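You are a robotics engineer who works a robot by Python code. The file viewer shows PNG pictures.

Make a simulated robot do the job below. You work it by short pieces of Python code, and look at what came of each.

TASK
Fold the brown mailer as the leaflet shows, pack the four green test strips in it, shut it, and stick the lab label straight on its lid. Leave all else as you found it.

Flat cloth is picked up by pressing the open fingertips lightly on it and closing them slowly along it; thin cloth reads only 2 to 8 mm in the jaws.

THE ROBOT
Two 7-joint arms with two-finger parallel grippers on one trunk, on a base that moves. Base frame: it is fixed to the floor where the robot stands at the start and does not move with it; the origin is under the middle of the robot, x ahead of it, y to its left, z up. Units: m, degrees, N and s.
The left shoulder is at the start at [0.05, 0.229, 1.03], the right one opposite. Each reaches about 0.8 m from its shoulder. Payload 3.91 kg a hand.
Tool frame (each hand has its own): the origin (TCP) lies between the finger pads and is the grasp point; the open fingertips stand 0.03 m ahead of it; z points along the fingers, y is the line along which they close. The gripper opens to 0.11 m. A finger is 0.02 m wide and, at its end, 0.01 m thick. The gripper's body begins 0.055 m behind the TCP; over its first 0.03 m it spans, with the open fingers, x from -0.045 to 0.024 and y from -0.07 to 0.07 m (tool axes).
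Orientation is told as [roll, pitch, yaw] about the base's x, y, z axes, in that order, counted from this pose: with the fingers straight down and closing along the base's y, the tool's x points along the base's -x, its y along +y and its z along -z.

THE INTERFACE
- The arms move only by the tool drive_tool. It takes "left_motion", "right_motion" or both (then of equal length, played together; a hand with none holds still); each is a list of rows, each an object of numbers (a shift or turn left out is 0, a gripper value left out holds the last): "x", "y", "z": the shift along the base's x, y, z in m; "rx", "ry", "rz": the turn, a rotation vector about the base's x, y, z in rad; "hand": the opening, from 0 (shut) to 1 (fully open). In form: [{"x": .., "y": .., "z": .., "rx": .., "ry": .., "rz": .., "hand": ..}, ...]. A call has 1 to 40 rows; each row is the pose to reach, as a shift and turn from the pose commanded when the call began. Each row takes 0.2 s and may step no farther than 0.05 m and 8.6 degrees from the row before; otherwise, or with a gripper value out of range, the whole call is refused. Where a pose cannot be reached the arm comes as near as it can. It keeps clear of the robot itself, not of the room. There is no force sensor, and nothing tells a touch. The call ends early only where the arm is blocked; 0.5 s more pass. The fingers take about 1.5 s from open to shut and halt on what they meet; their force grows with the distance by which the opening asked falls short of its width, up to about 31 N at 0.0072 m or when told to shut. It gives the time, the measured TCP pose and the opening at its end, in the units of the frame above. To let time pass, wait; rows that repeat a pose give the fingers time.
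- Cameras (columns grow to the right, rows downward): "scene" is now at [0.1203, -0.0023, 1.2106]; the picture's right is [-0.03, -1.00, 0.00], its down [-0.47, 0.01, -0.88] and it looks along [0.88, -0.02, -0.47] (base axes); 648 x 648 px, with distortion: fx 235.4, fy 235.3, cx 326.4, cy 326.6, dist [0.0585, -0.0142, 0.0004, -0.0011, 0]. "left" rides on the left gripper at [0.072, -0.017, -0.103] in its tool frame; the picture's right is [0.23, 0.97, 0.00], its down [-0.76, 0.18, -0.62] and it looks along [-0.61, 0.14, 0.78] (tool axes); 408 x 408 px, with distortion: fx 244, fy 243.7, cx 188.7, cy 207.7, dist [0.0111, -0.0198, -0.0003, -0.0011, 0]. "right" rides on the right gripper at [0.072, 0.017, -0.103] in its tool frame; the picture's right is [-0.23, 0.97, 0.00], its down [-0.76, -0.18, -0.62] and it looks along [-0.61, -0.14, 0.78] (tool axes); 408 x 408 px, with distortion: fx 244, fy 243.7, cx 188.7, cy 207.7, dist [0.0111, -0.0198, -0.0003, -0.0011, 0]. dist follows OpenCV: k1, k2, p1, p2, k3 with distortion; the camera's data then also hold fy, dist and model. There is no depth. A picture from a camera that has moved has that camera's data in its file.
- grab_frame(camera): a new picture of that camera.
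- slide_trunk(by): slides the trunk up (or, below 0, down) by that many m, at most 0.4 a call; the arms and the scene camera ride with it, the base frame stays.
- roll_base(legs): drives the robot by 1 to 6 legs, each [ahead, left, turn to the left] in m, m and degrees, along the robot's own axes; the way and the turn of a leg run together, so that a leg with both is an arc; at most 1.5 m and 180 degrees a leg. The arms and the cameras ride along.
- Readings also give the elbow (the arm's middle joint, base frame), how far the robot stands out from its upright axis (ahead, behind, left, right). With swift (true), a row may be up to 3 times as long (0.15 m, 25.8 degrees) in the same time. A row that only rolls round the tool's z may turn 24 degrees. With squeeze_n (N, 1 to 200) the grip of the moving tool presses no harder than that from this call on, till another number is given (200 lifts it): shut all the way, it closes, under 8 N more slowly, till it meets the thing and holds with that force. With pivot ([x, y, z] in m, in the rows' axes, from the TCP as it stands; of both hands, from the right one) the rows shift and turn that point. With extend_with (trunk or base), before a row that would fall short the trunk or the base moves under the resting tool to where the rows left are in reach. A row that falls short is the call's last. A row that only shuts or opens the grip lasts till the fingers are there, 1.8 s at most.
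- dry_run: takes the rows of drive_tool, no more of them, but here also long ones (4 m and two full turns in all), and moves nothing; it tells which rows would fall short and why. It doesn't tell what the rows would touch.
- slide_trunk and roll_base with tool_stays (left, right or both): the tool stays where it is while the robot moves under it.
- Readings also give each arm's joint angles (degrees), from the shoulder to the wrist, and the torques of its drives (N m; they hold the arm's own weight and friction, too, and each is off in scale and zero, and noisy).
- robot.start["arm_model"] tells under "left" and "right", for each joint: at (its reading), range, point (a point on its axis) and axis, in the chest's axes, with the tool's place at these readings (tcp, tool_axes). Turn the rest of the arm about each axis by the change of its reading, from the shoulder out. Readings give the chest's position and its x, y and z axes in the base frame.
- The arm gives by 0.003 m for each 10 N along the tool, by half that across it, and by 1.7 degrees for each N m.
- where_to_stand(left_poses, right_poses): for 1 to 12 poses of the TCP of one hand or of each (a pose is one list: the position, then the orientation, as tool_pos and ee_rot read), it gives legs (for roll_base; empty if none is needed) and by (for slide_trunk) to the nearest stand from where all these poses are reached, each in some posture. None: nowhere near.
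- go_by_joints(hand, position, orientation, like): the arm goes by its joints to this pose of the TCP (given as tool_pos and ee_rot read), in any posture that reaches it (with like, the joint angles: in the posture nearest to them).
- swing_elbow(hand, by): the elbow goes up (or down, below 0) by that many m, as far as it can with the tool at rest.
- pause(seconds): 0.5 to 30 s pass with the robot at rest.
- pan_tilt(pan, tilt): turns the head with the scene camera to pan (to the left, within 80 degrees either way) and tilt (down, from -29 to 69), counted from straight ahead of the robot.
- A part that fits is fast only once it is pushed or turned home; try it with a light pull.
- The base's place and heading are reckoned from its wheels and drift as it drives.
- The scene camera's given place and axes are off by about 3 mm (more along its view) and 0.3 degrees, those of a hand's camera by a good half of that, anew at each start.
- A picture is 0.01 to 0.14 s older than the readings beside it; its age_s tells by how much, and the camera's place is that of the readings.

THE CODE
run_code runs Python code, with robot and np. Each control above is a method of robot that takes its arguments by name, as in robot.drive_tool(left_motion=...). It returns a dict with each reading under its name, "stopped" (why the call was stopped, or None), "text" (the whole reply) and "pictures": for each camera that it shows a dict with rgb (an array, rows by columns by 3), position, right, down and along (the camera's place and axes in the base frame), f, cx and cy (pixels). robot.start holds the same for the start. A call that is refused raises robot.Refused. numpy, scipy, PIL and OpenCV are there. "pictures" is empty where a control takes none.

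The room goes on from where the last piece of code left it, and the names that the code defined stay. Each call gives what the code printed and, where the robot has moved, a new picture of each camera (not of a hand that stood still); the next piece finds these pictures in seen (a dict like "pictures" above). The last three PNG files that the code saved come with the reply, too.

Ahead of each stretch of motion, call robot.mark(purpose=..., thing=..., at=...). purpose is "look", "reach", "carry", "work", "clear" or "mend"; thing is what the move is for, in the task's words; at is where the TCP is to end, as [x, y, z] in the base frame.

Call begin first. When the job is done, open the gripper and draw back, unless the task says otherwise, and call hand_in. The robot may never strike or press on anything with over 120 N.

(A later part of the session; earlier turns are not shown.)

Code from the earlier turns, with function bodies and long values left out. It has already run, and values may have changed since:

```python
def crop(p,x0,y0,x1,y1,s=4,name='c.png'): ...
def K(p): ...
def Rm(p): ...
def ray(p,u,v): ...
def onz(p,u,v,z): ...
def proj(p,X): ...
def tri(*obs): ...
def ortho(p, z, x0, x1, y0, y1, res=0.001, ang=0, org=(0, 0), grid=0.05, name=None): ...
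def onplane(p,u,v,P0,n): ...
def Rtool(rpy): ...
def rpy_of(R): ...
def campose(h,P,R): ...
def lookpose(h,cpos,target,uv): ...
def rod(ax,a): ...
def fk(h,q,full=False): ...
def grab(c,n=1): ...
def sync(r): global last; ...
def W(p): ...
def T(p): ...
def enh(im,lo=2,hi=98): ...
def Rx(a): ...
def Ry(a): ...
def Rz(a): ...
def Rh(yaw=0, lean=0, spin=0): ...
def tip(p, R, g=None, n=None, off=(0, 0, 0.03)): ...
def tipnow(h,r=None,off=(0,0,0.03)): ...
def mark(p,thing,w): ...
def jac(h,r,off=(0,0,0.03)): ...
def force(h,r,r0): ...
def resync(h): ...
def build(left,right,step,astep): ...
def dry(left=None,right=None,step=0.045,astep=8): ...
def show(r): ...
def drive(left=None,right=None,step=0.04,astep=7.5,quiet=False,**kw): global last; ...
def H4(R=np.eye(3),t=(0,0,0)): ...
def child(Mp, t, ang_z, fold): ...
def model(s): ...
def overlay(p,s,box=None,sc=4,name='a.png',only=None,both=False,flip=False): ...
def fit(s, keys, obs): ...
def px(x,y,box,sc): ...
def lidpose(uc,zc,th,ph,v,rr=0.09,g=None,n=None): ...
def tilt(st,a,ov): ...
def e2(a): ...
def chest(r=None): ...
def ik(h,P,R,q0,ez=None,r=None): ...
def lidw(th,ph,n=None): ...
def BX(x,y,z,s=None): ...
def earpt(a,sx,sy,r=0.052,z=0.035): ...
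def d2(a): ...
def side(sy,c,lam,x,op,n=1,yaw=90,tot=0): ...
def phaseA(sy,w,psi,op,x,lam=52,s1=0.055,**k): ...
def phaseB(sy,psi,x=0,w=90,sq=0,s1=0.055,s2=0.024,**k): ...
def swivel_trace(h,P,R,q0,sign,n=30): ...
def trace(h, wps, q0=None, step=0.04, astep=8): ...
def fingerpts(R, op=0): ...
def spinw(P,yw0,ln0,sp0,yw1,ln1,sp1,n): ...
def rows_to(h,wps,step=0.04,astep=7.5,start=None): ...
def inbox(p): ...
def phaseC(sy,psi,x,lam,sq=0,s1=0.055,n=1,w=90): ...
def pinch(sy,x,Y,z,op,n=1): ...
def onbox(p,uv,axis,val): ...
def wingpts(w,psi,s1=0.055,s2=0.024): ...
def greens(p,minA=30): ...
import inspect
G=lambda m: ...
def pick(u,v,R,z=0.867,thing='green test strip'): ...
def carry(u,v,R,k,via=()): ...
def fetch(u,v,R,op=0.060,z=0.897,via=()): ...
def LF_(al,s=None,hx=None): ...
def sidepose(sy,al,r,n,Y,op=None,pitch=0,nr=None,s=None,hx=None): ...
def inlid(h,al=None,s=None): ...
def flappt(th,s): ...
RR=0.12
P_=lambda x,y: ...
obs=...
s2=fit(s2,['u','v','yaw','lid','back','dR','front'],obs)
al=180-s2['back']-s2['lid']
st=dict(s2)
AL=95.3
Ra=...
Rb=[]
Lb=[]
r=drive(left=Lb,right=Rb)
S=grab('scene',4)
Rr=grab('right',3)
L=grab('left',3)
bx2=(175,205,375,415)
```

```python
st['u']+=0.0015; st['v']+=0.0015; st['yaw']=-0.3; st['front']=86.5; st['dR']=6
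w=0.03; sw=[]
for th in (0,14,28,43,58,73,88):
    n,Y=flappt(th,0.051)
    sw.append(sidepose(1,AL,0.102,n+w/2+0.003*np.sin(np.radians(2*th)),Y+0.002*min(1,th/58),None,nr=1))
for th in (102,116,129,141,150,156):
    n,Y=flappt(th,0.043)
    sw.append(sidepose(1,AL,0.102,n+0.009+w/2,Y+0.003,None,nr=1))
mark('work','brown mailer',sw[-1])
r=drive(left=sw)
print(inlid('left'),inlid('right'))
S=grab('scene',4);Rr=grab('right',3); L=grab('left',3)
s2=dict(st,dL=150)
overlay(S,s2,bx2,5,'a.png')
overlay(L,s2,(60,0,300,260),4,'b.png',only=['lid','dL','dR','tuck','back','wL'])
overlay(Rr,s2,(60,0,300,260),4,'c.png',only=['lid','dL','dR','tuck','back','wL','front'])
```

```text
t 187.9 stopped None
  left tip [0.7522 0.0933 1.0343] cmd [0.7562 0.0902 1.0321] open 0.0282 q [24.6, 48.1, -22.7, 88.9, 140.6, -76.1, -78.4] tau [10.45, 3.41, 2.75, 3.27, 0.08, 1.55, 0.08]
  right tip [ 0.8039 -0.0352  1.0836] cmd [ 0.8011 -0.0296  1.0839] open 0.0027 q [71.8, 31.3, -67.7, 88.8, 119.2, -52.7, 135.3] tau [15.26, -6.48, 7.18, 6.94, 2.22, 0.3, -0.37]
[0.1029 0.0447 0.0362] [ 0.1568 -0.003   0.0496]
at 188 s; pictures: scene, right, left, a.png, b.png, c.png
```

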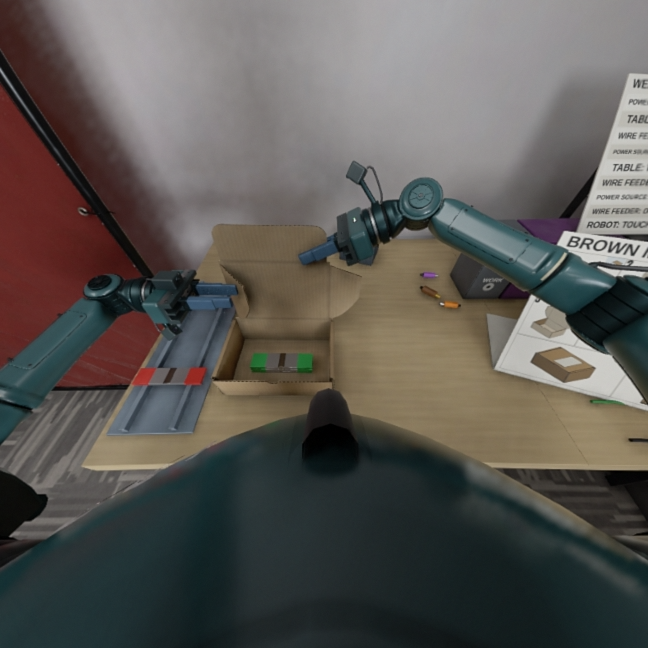

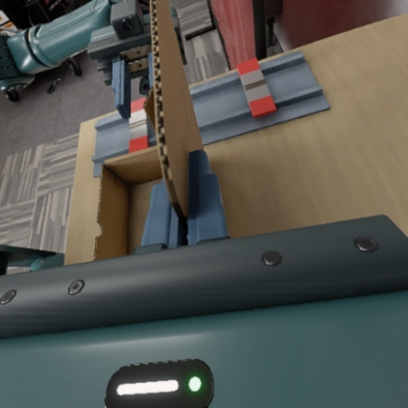

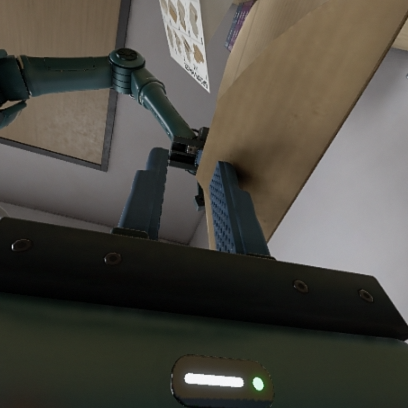

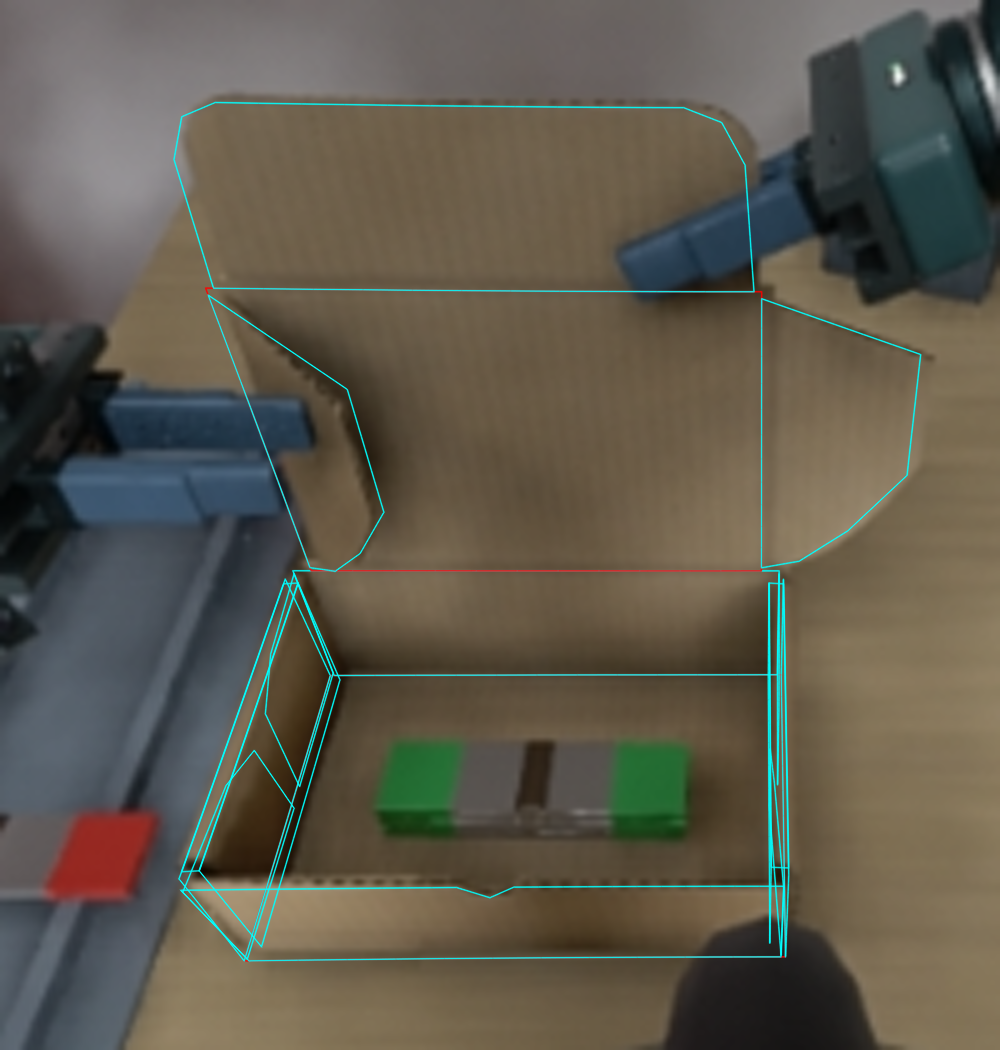

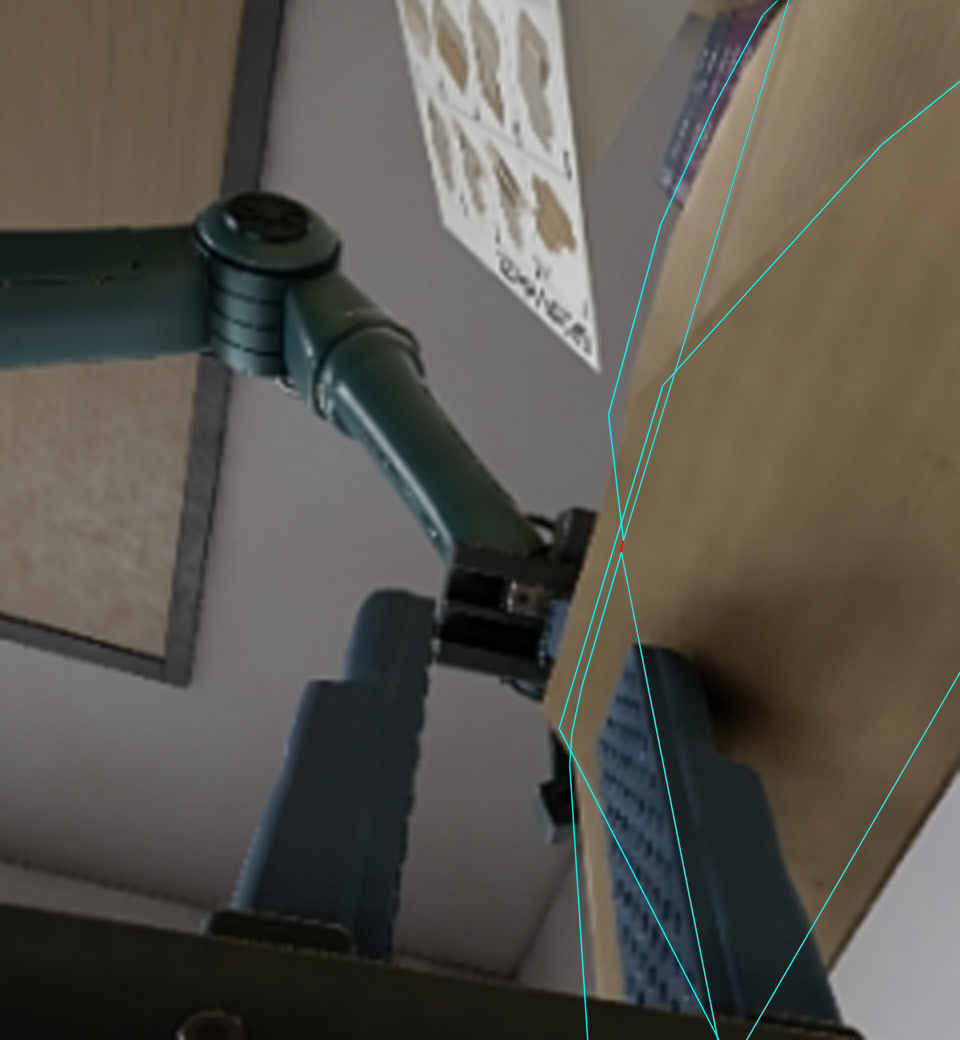

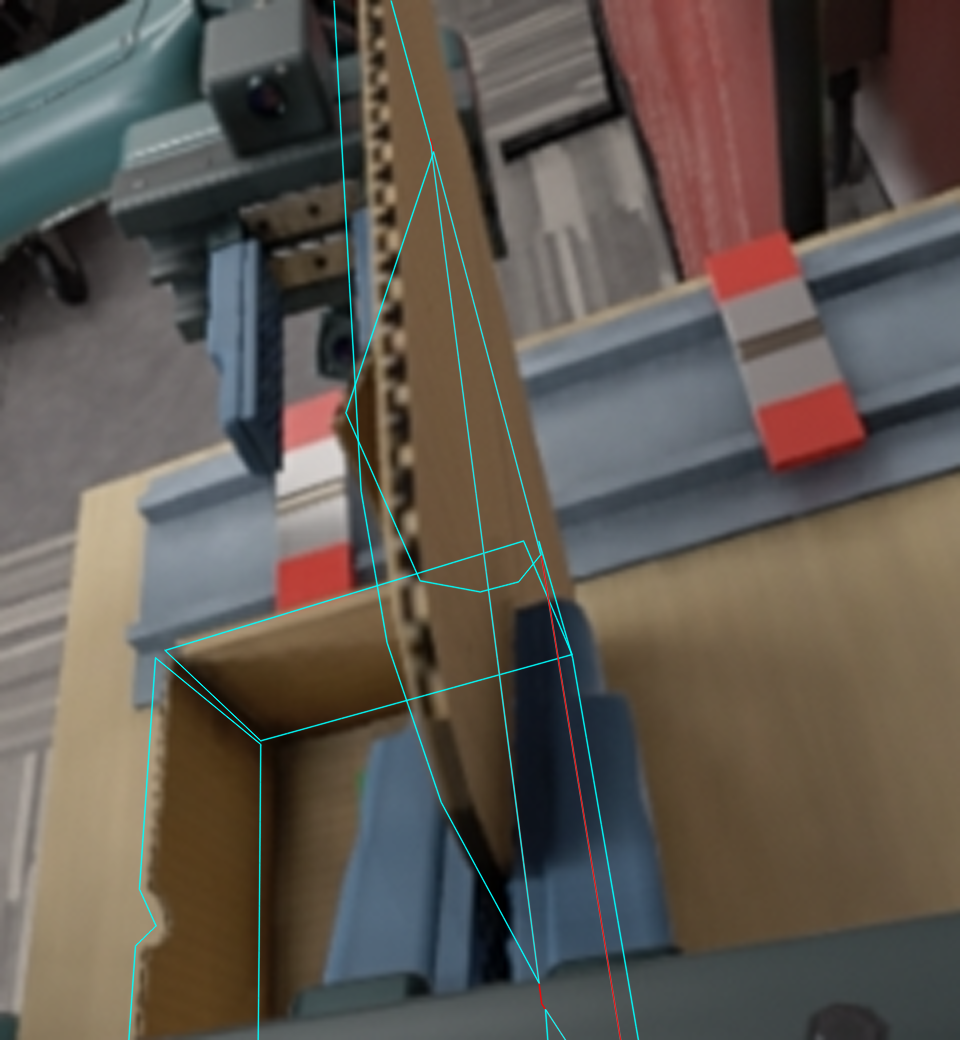

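```python
rL=r
P_=lambda x,y: px(x,y,bx2,5); Q_=lambda x,y: px(x,y,(60,0,300,260),4)
obs=[(S,'dL',4,*P_(337,406)),(S,'dL',3,*P_(372,526)),(L,'dL',4,*Q_(549,708)),(Rr,'dL',4,*Q_(338,412)),(S,'lid',1,*P_(773,290)),(S,'lid',2,*P_(220,282)),(S,'base',3,*P_(248,958)),(S,'front',3,*P_(496,893)),(Rr,'front',3,*Q_(169,922)),(S,'lid',3,*P_(314,568))]
s3=fit(s2,['u','v','yaw','lid','back','dL','front'],obs)
overlay(S,s3,bx2,5,'a.png')
overlay(L,s3,(60,0,400,300),3,'b.png',only=['lid','dL','dR','tuck','back','wL'])
print(inlid('left',180-s3['back']-s3['lid'],s3))
J=jac; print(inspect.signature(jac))
rr0={'left_joint torques':[11.11, 7.51, 4.29, 2.63, 0.83, -0.09, 0.01],'right_joint torques':[14.74, 0.24, 7.08, 2.68, 1.01, 0.21, -0.28]}
print(force('right',rL,rr0))
```

```text
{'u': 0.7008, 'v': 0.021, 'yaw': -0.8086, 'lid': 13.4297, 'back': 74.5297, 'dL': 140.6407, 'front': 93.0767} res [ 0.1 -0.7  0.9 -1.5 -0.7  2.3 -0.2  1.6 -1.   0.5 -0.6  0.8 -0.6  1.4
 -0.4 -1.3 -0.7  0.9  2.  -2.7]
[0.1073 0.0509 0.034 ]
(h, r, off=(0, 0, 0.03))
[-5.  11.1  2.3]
at 188 s; pictures: a.png, b.png
```

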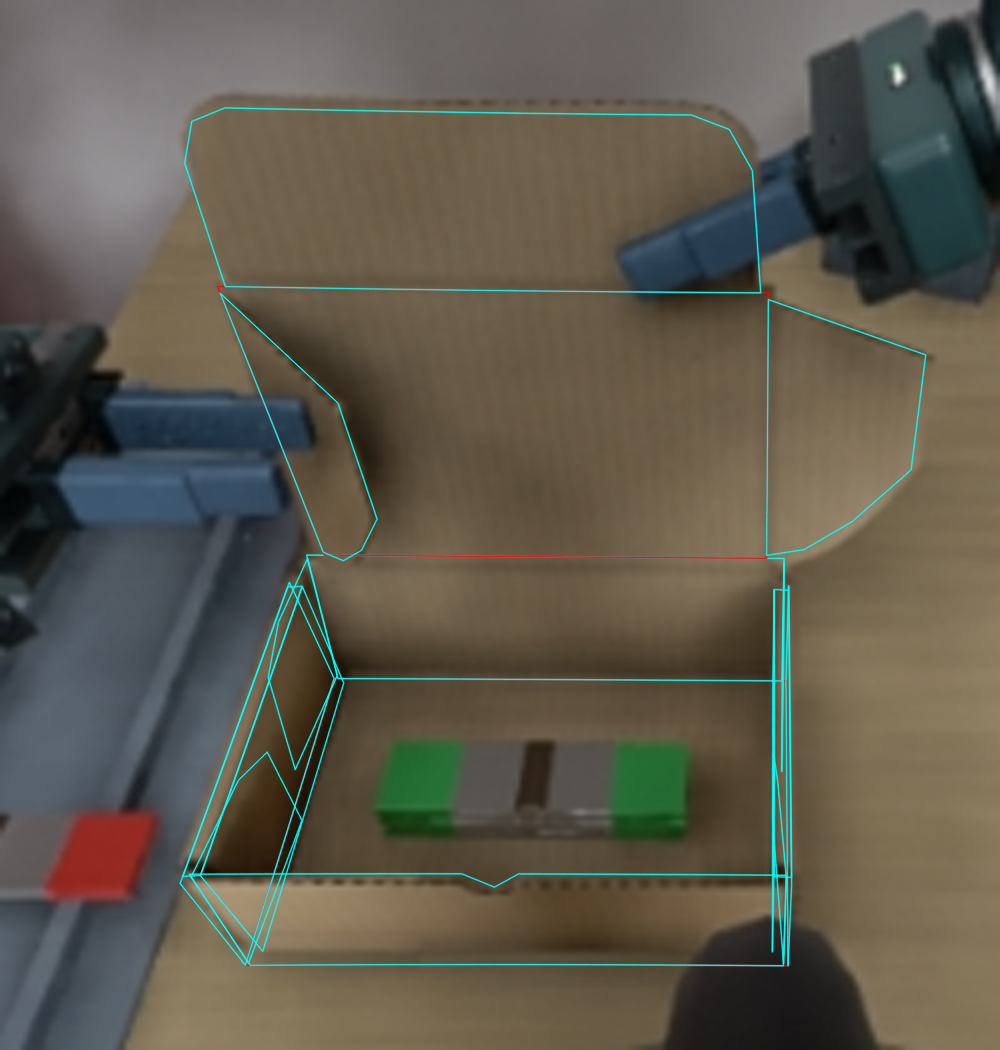

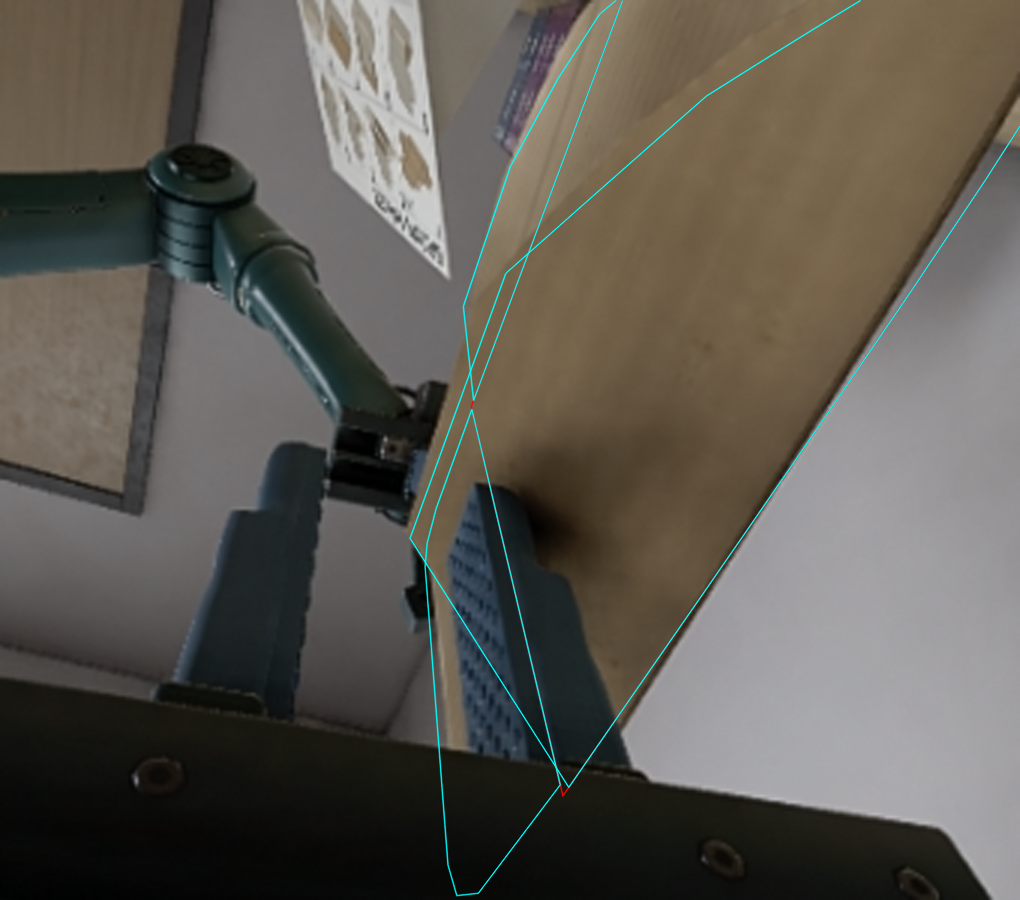

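```python
n,Y=flappt(156,0.043)
wE=sidepose(1,AL,0.102,n+0.009+0.015-0.012,Y+0.003,None,nr=2)
mark('work','brown mailer',wE)
r=drive(left=[wE]); print(inlid('left'),inlid('right'),force('right',r,rr0))
S=grab('scene',4);Rr=grab('right',3); L=grab('left',3)
s2=dict(st,dL=150,u=st['u']+0.006,v=st['v']-0.003,yaw=-1.5)
overlay(S,s2,bx2,5,'a.png')
overlay(L,s2,(60,0,400,300),3,'b.png',only=['lid','dL','dR','tuck','back','wL'])
overlay(Rr,s2,(60,0,300,260),4,'c.png',only=['lid','dL','dR','tuck','back','wL','front'])
```

```text
t 188.6 stopped None
  left tip [0.762 0.092 1.035] cmd [0.7682 0.0902 1.031 ] open 0.0276 q [27.0, 46.4, -23.6, 85.9, 139.8, -77.7, -78.7] tau [10.66, 2.9, 2.48, 1.73, -0.44, 2.55, 0.21]
  right tip [ 0.8072 -0.0361  1.0835] cmd [ 0.8011 -0.0296  1.0839] open 0.0023 q [72.1, 31.8, -68.1, 89.5, 118.1, -51.3, 136.7] tau [14.56, -8.35, 6.54, 9.18, 3.06, -0.7, -0.55]
[0.1044 0.0349 0.0374] [ 0.157  -0.0063  0.0487] [-10.6  11.8   2.3]
at 189 s; pictures: scene, left, a.png, b.png, c.png
```

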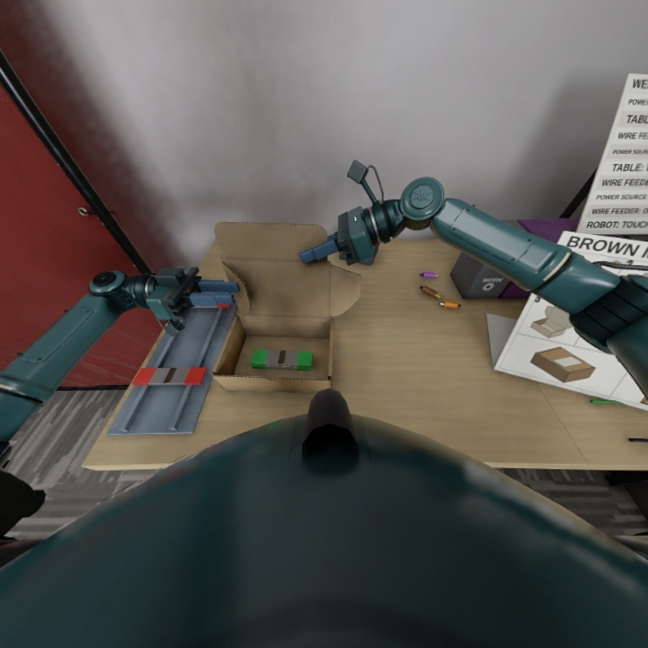

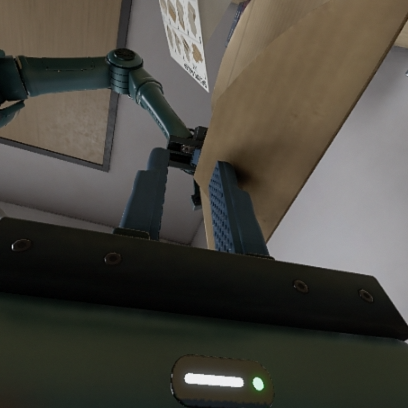

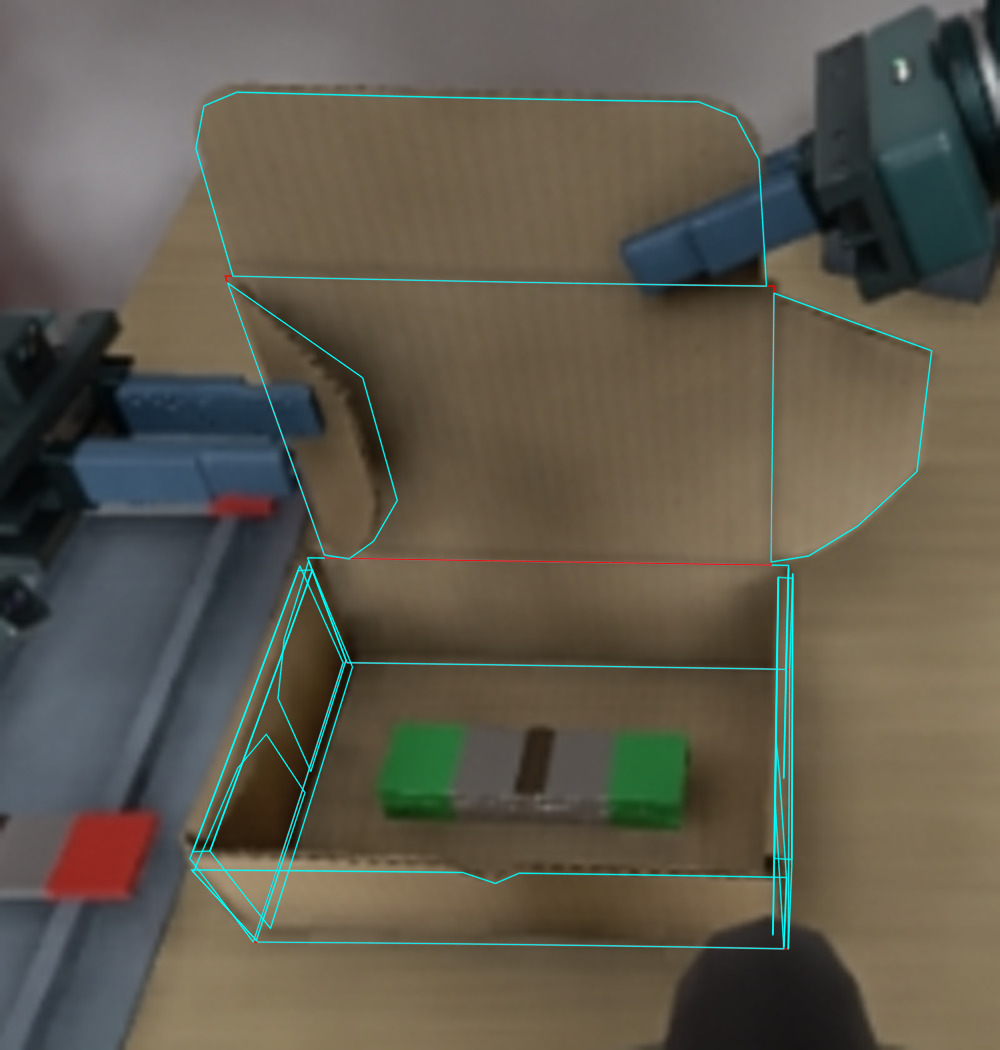

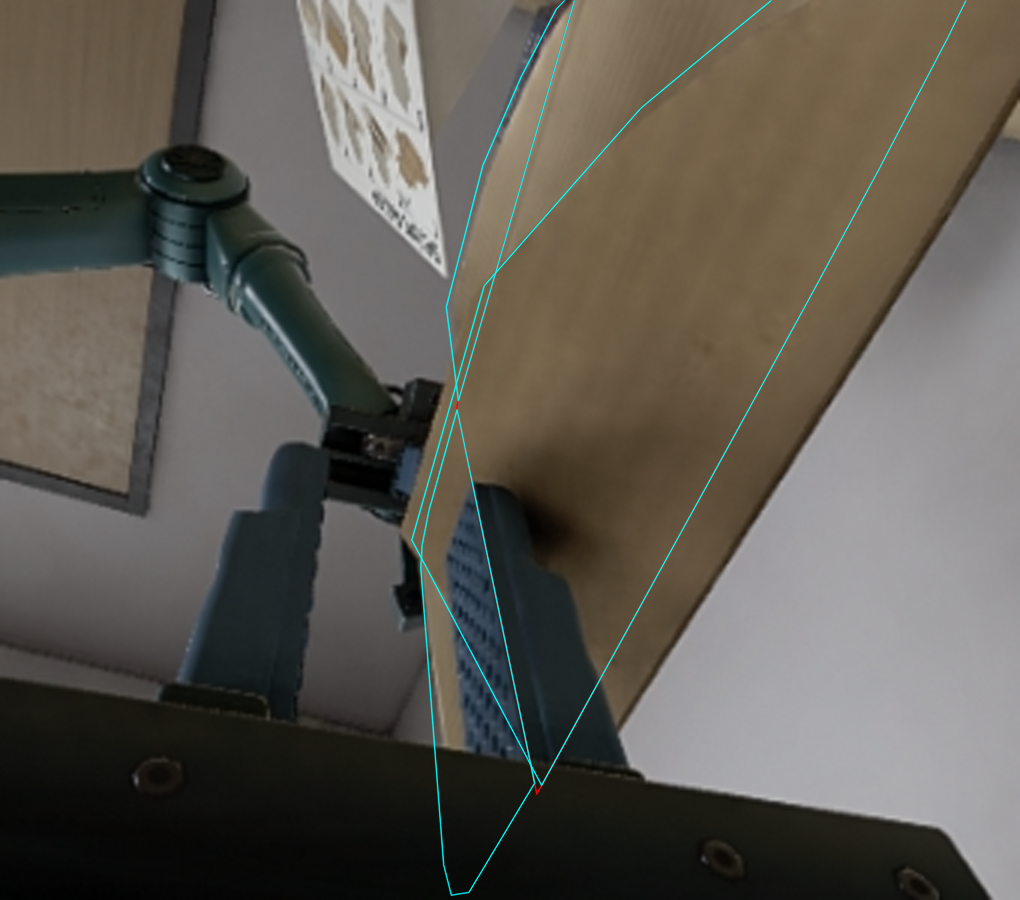

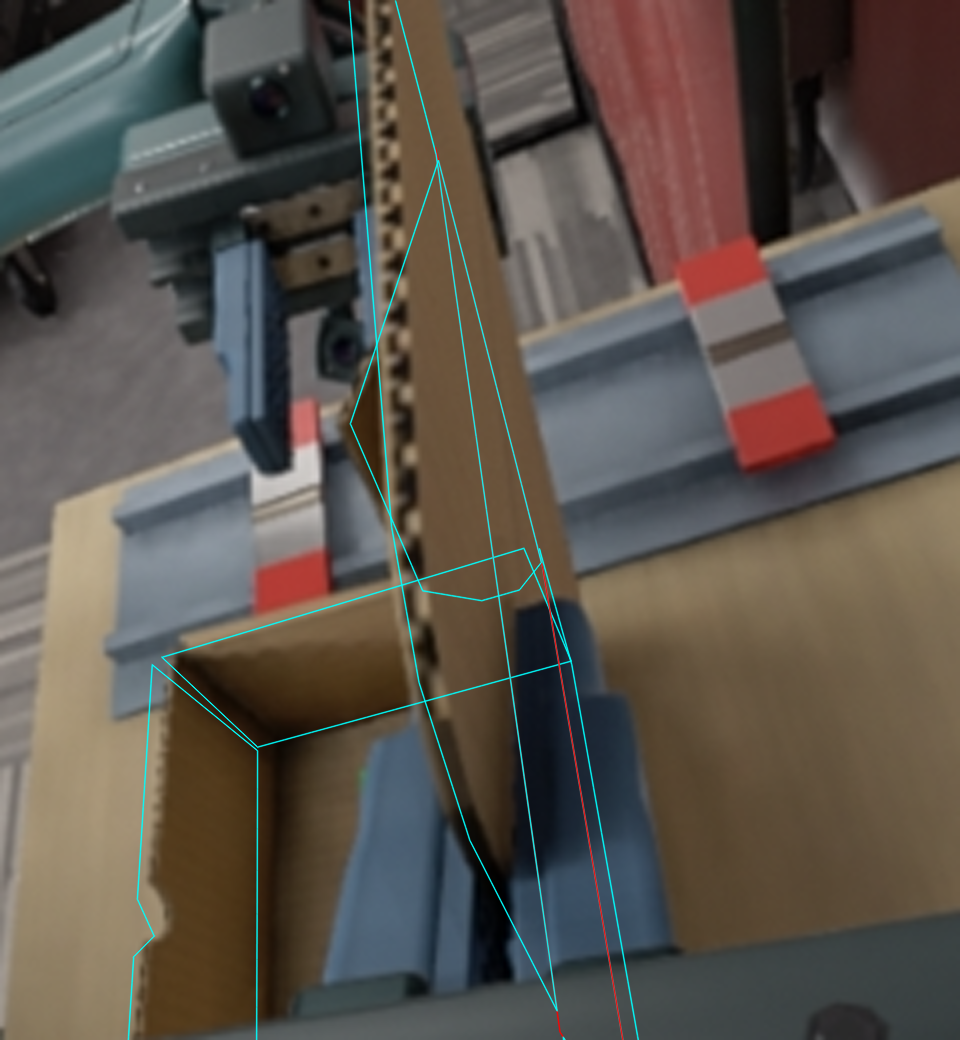

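```python
w=0.03; sw=[]
for th in (140,120,100):
    n,Y=flappt(th,0.043)
    sw.append(sidepose(1,AL,0.102,n+0.009+w/2,Y,None,nr=1))
sw+=[sidepose(1,AL,0.108,0.06,-0.02,None,pitch=5),sidepose(1,AL,0.17,0.018,-0.025,0.026,pitch=19),sidepose(1,AL,0.192,0,-0.022,0.026,pitch=25)]
mark('reach','brown mailer',sw[-1])
r=drive(left=sw); print(inlid('left'),inlid('right'),force('right',r,rr0))
S=grab('scene',4);Rr=grab('right',3); L=grab('left',3)
st['dL']=90
overlay(S,st,bx2,5,'a.png')
overlay(L,st,(30,0,370,300),3,'b.png',only=['lid','dL','dR','tuck','back','wL'])
overlay(Rr,st,(60,0,300,260),4,'c.png',only=['lid','dL','dR','tuck','back','wL','front'])
```

```text
t 190.7 stopped None
  left tip [0.8051 0.1536 1.12  ] cmd [0.8074 0.1537 1.1178] open 0.0257 q [57.7, 50.7, -32.8, 75.9, 125.6, -94.1, -60.5] tau [12.58, 4.85, 5.16, 2.38, 0.7, 0.48, 0.05]
  right tip [ 0.8011 -0.0297  1.0836] cmd [ 0.8011 -0.0296  1.0839] open 0.0023 q [71.8, 30.7, -67.9, 88.9, 119.3, -52.6, 135.2] tau [14.09, -0.97, 7.25, 3.11, 1.33, 0.07, -0.28]
[ 0.193   0.0002 -0.0243] [ 0.1565 -0.0002  0.0551] [-0.6  2.2 -0.3]
at 191 s; pictures: scene, right, left, a.png, b.png, c.png
```

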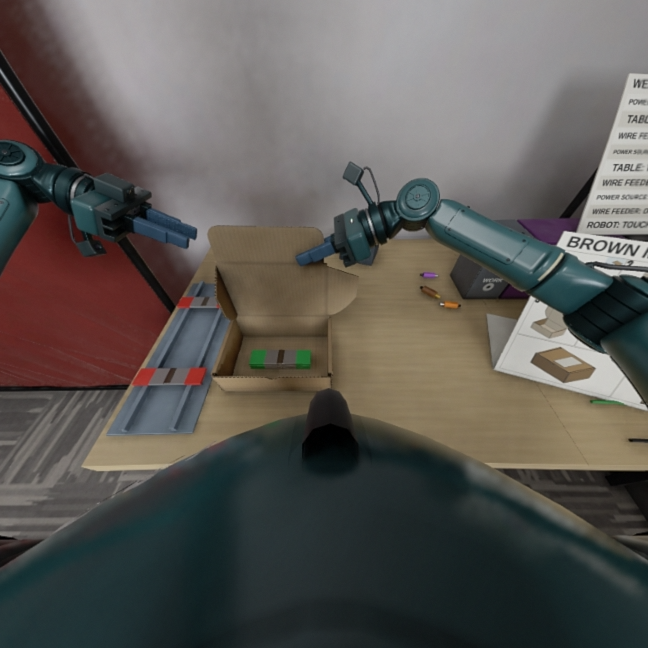

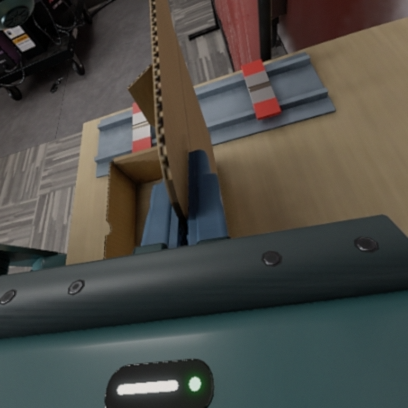

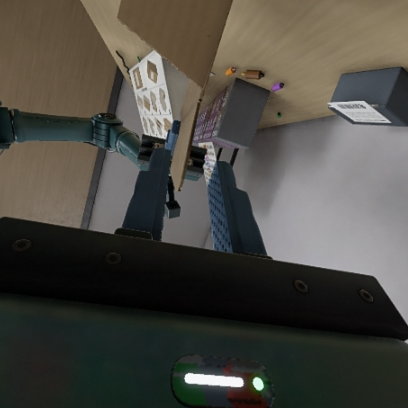

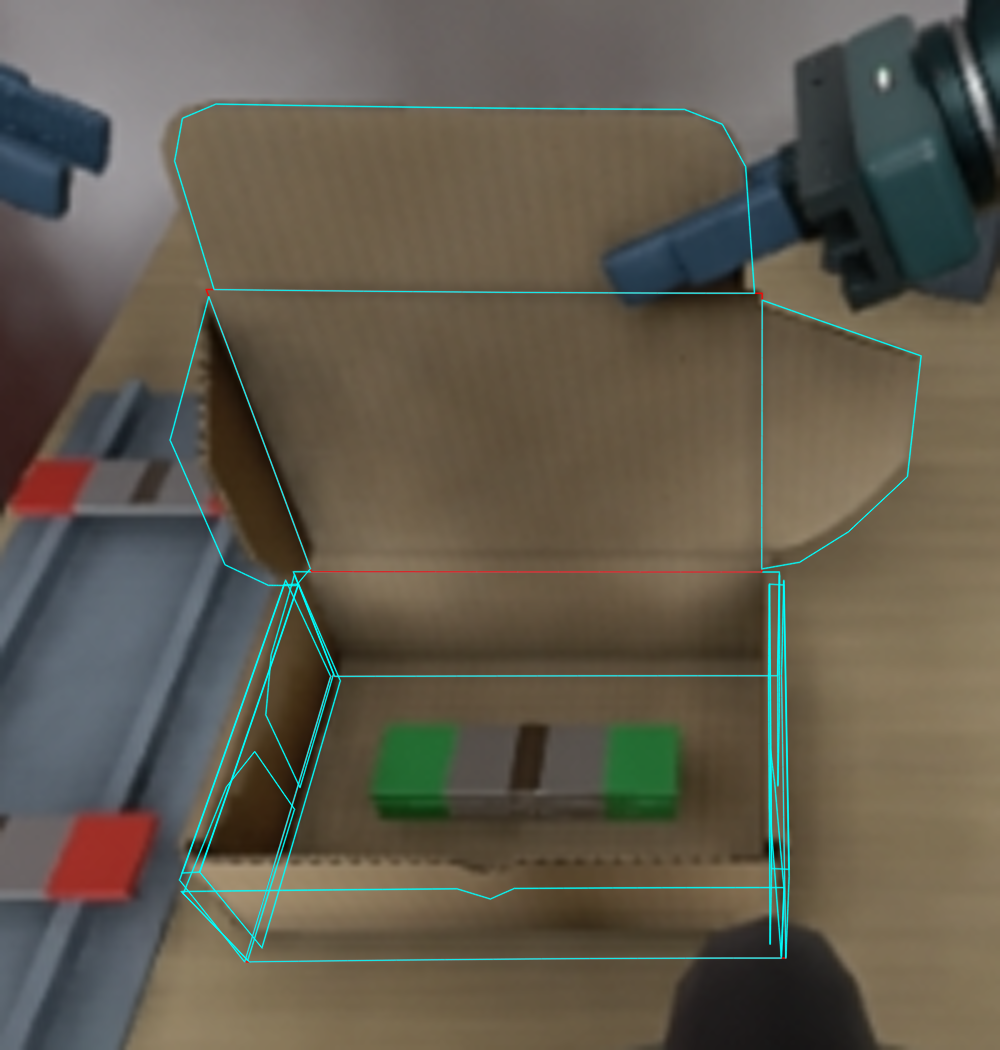

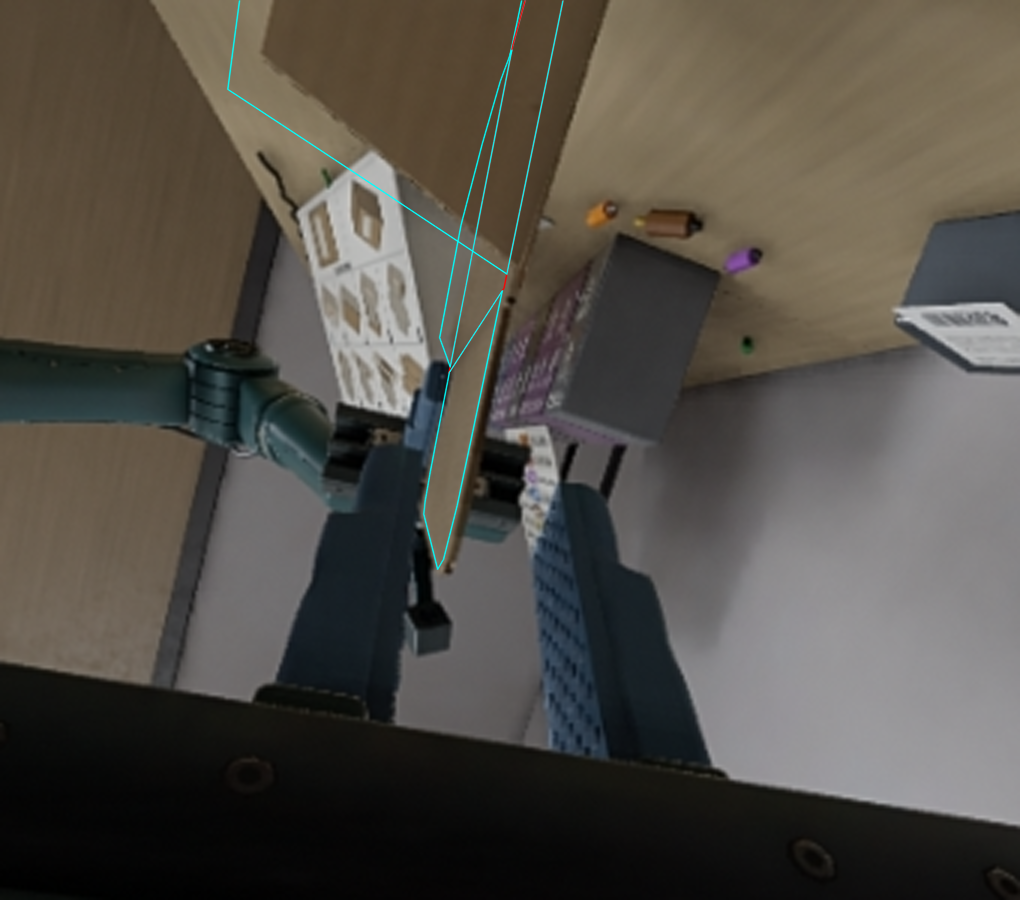

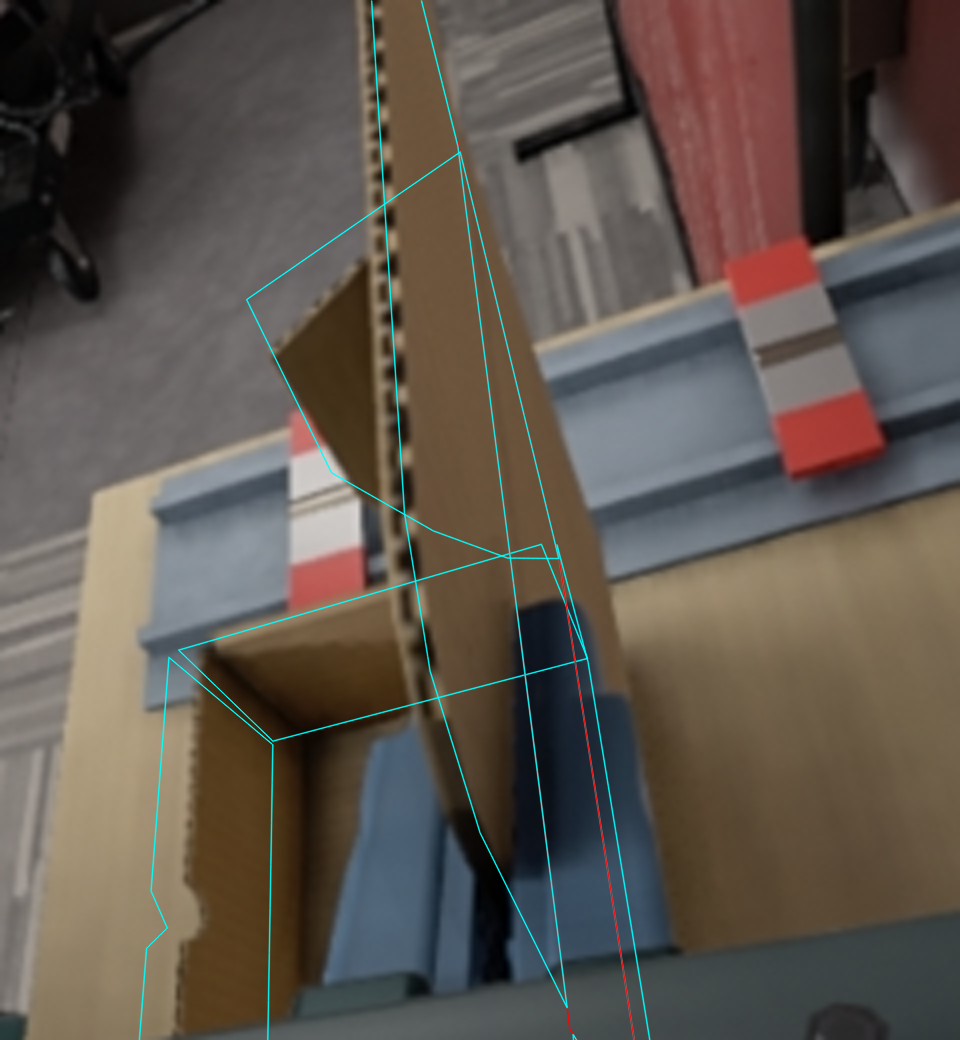

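```python
SL1,LL1=S,L
Q3=lambda x,y: px(x,y,(30,0,370,300),3)
s2=dict(st,dL=100,u=st['u']+0.011,lid=st['lid']+4,tuck=-4)
obs=[(S,'dL',4,*P_(203,442)),(L,'dL',4,*Q3(263,54)),(Rr,'dL',4,*Q_(274,356)),(S,'lid',1,*P_(760,294)),(S,'lid',2,*P_(206,291)),(S,'base',3,*P_(252,931)),(S,'front',3,*P_(483,871)),(Rr,'front',3,*Q_(205,916)),(S,'lid',3,*P_(313,555)),(S,'lid',0,*P_(760,557)),(L,'lid',2,*Q3(516,276)),(S,'dR',4,*P_(918,360)),(S,'base',2,*P_(335,656))]
s3=fit(s2,['u','v','yaw','lid','dL','front','dR'],obs)
s3['tuck']=(180-AL)-(s3['back']+s3['lid'])
print(s3['tuck'])
overlay(S,s3,bx2,5,'a.png')
overlay(L,s3,(30,0,370,300),3,'b.png',only=['lid','dL','dR','tuck','back','wL'])
overlay(Rr,s3,(60,0,300,260),4,'c.png',only=['lid','dL','dR','tuck','back','wL','front'])
al=180-s3['back']-s3['lid']; print(al,inlid('right',al,s3))
```

```text
{'u': 0.7241, 'v': 0.0255, 'yaw': -0.9734, 'lid': 7.5664, 'dL': 98.5628, 'front': 80.5449, 'dR': 7.3168} res [-0.4  2.1 -0.7  3.2  0.2 -3.7 -0.7  0.5 -1.3 -0.4 -0.4 -3.2  0.5 -0.5
 -0.9 -1.3  1.  -3.3 -0.5 -2.9 -4.8  3.6 -0.6 -0.1  0.2 -2.5]
-8.55617747266676
86.74382252733324 [ 0.1558 -0.0039  0.0531]
at 191 s; pictures: a.png, b.png, c.png
```

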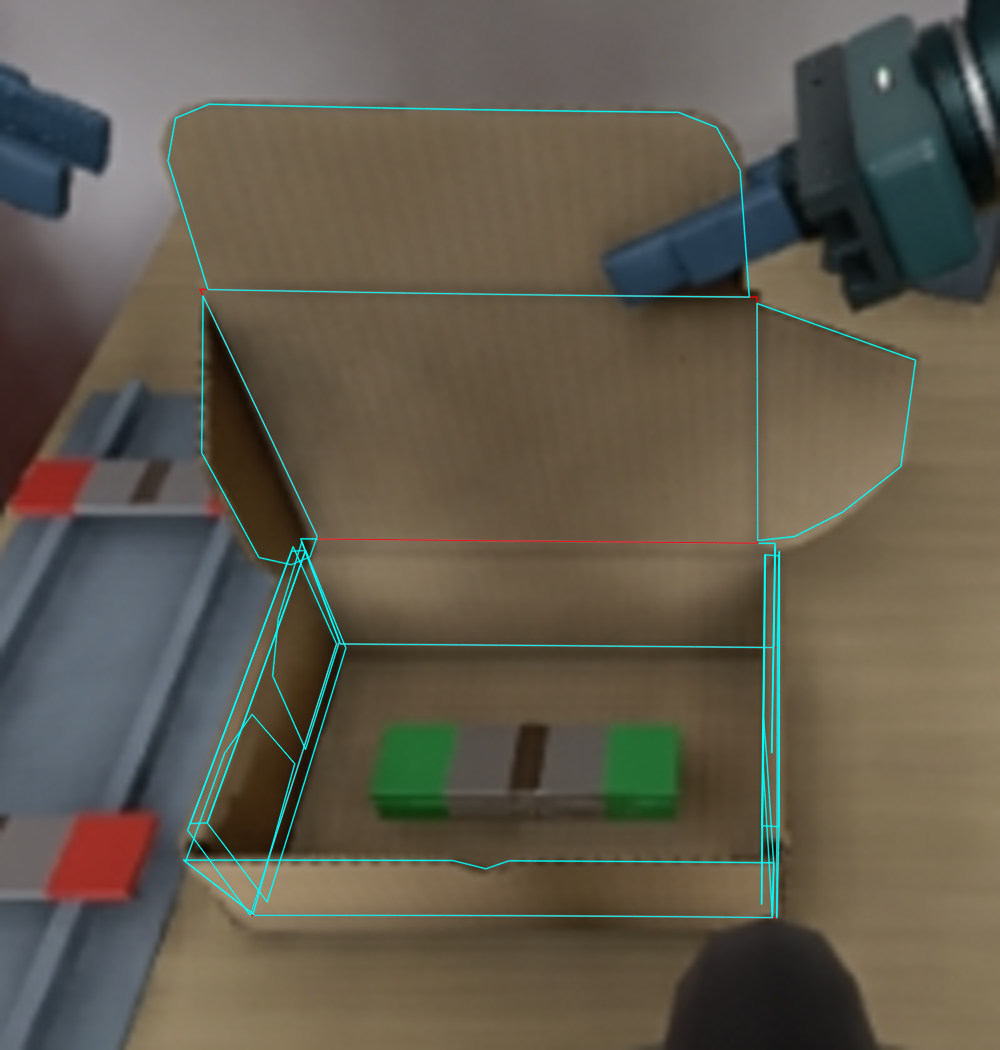

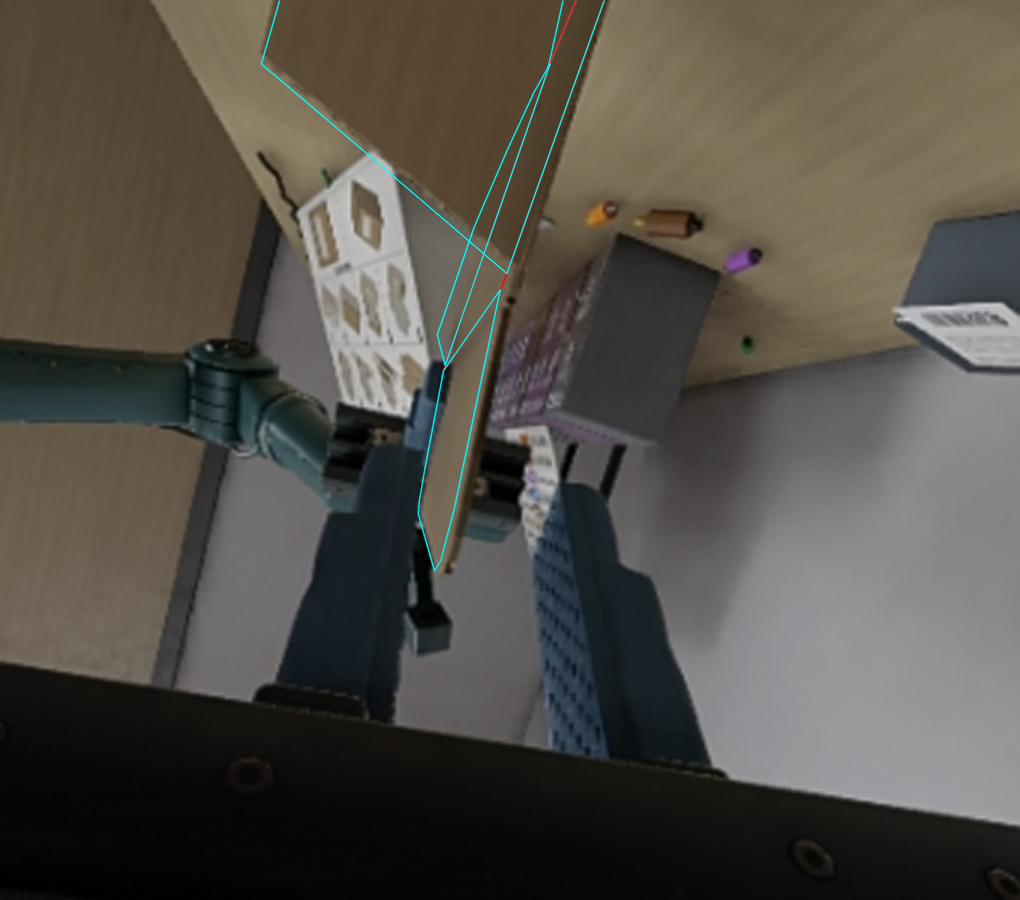

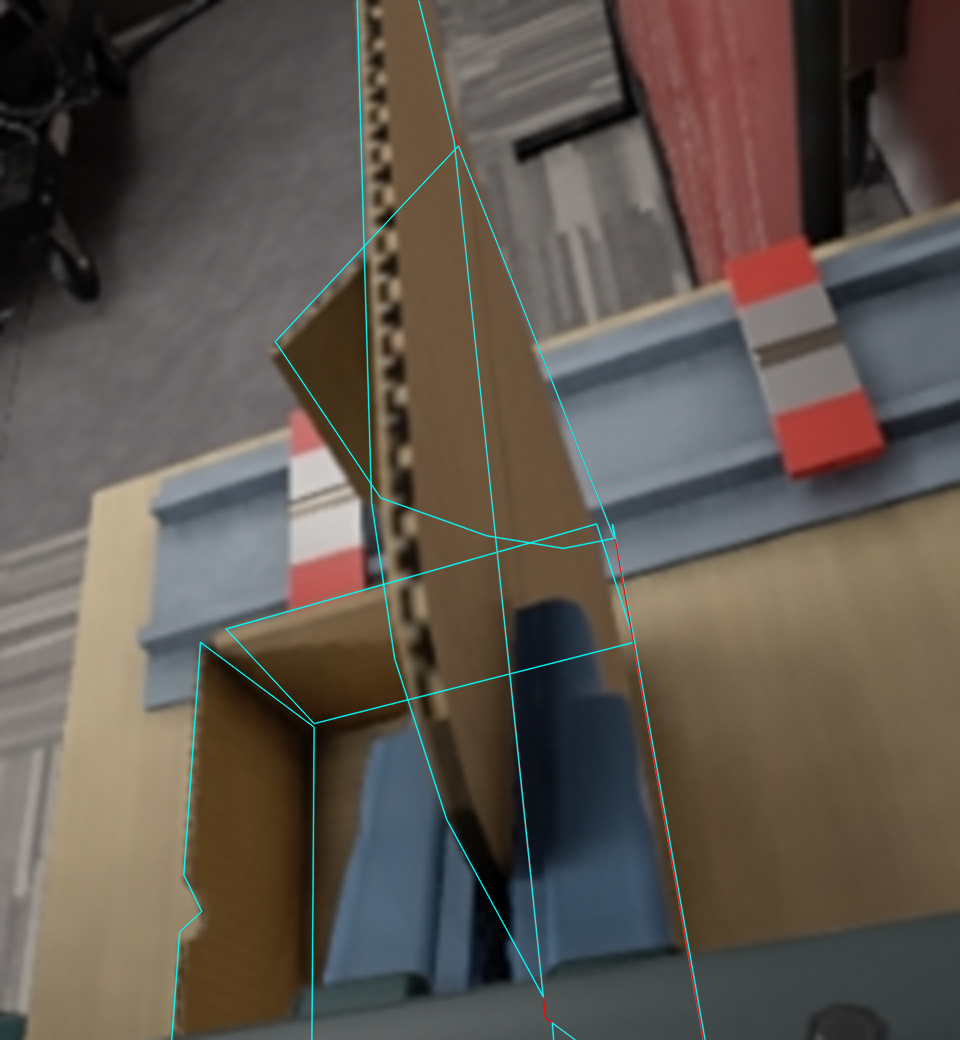

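```python
old=dict(st); ALo=AL
La=[sidepose(1,ALo,0.156,-0.001,0.055,0.018,pitch=25,nr=3,s=old),(None,None,0.0,1)]
mark('reach','brown mailer',La[0])
r=drive(left=La); assert r['left_opening']<0.005
rl0=r
st=dict(old,u=0.7165,v=0.0235,yaw=-0.5,back=86,lid=3.6,tuck=-5,dL=100,dR=7,front=87); AL=90.4
Ra=[(None,None,G(0.022),1),sidepose(-1,ALo,0.19,0,-0.020,0.03,pitch=25,s=old,nr=3),sidepose(-1,AL,0.178,-0.036,-0.034,0.04,pitch=18),sidepose(-1,AL,0.14,-0.042,-0.037,0.04,pitch=7),sidepose(-1,AL,RR,-0.040,-0.037,0.04,pitch=0)]
mark('reach','brown mailer',Ra[-1])
r=drive(right=Ra); print(inlid('left'),inlid('right'))
S=grab('scene',4);Rr=grab('right',3); L=grab('left',3)
overlay(S,st,bx2,5,'a.png')
overlay(L,st,(30,0,370,300),3,'b.png',only=['lid','dL','dR','tuck','back','wL'])
overlay(Rr,st,(30,0,270,260),4,'c.png',only=['lid','dL','dR','tuck','back','wR','front'])
```

```text
t 192.3 stopped None
  left tip [0.8043 0.0742 1.0834] cmd [0.8046 0.0767 1.0818] open 0.0028 q [52.6, 45.3, -34.9, 84.7, 120.3, -83.6, -57.0] tau [12.61, 5.55, 5.49, 1.6, 0.27, 0.88, 0.06]
  right tip [ 0.8021 -0.0304  1.0831] cmd [ 0.8011 -0.0296  1.0839] open 0.0027 q [71.8, 30.7, -67.9, 88.7, 119.3, -52.6, 135.2] tau [14.4, -1.53, 6.53, 4.36, 1.38, -0.33, -0.22]
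t 195.0 stopped None
  left tip [0.8042 0.0731 1.0823] cmd [0.8046 0.0767 1.0818] open 0.0028 q [52.7, 45.2, -34.9, 84.6, 120.2, -83.5, -57.2] tau [12.74, 4.91, 5.13, 1.98, 0.54, 0.26, 0.14]
  right tip [ 0.8387 -0.1217  1.0471] cmd [ 0.84   -0.1204  1.0483] open 0.0407 q [49.5, 32.8, -49.0, 74.4, 141.8, -62.0, 95.1] tau [13.75, 1.26, 5.1, 4.0, 0.89, -0.25, -0.2]
[ 0.1545 -0.0036  0.0566] [ 0.1195 -0.0401 -0.0371]
at 195 s; pictures: scene, right, left, a.png, b.png, c.png
```

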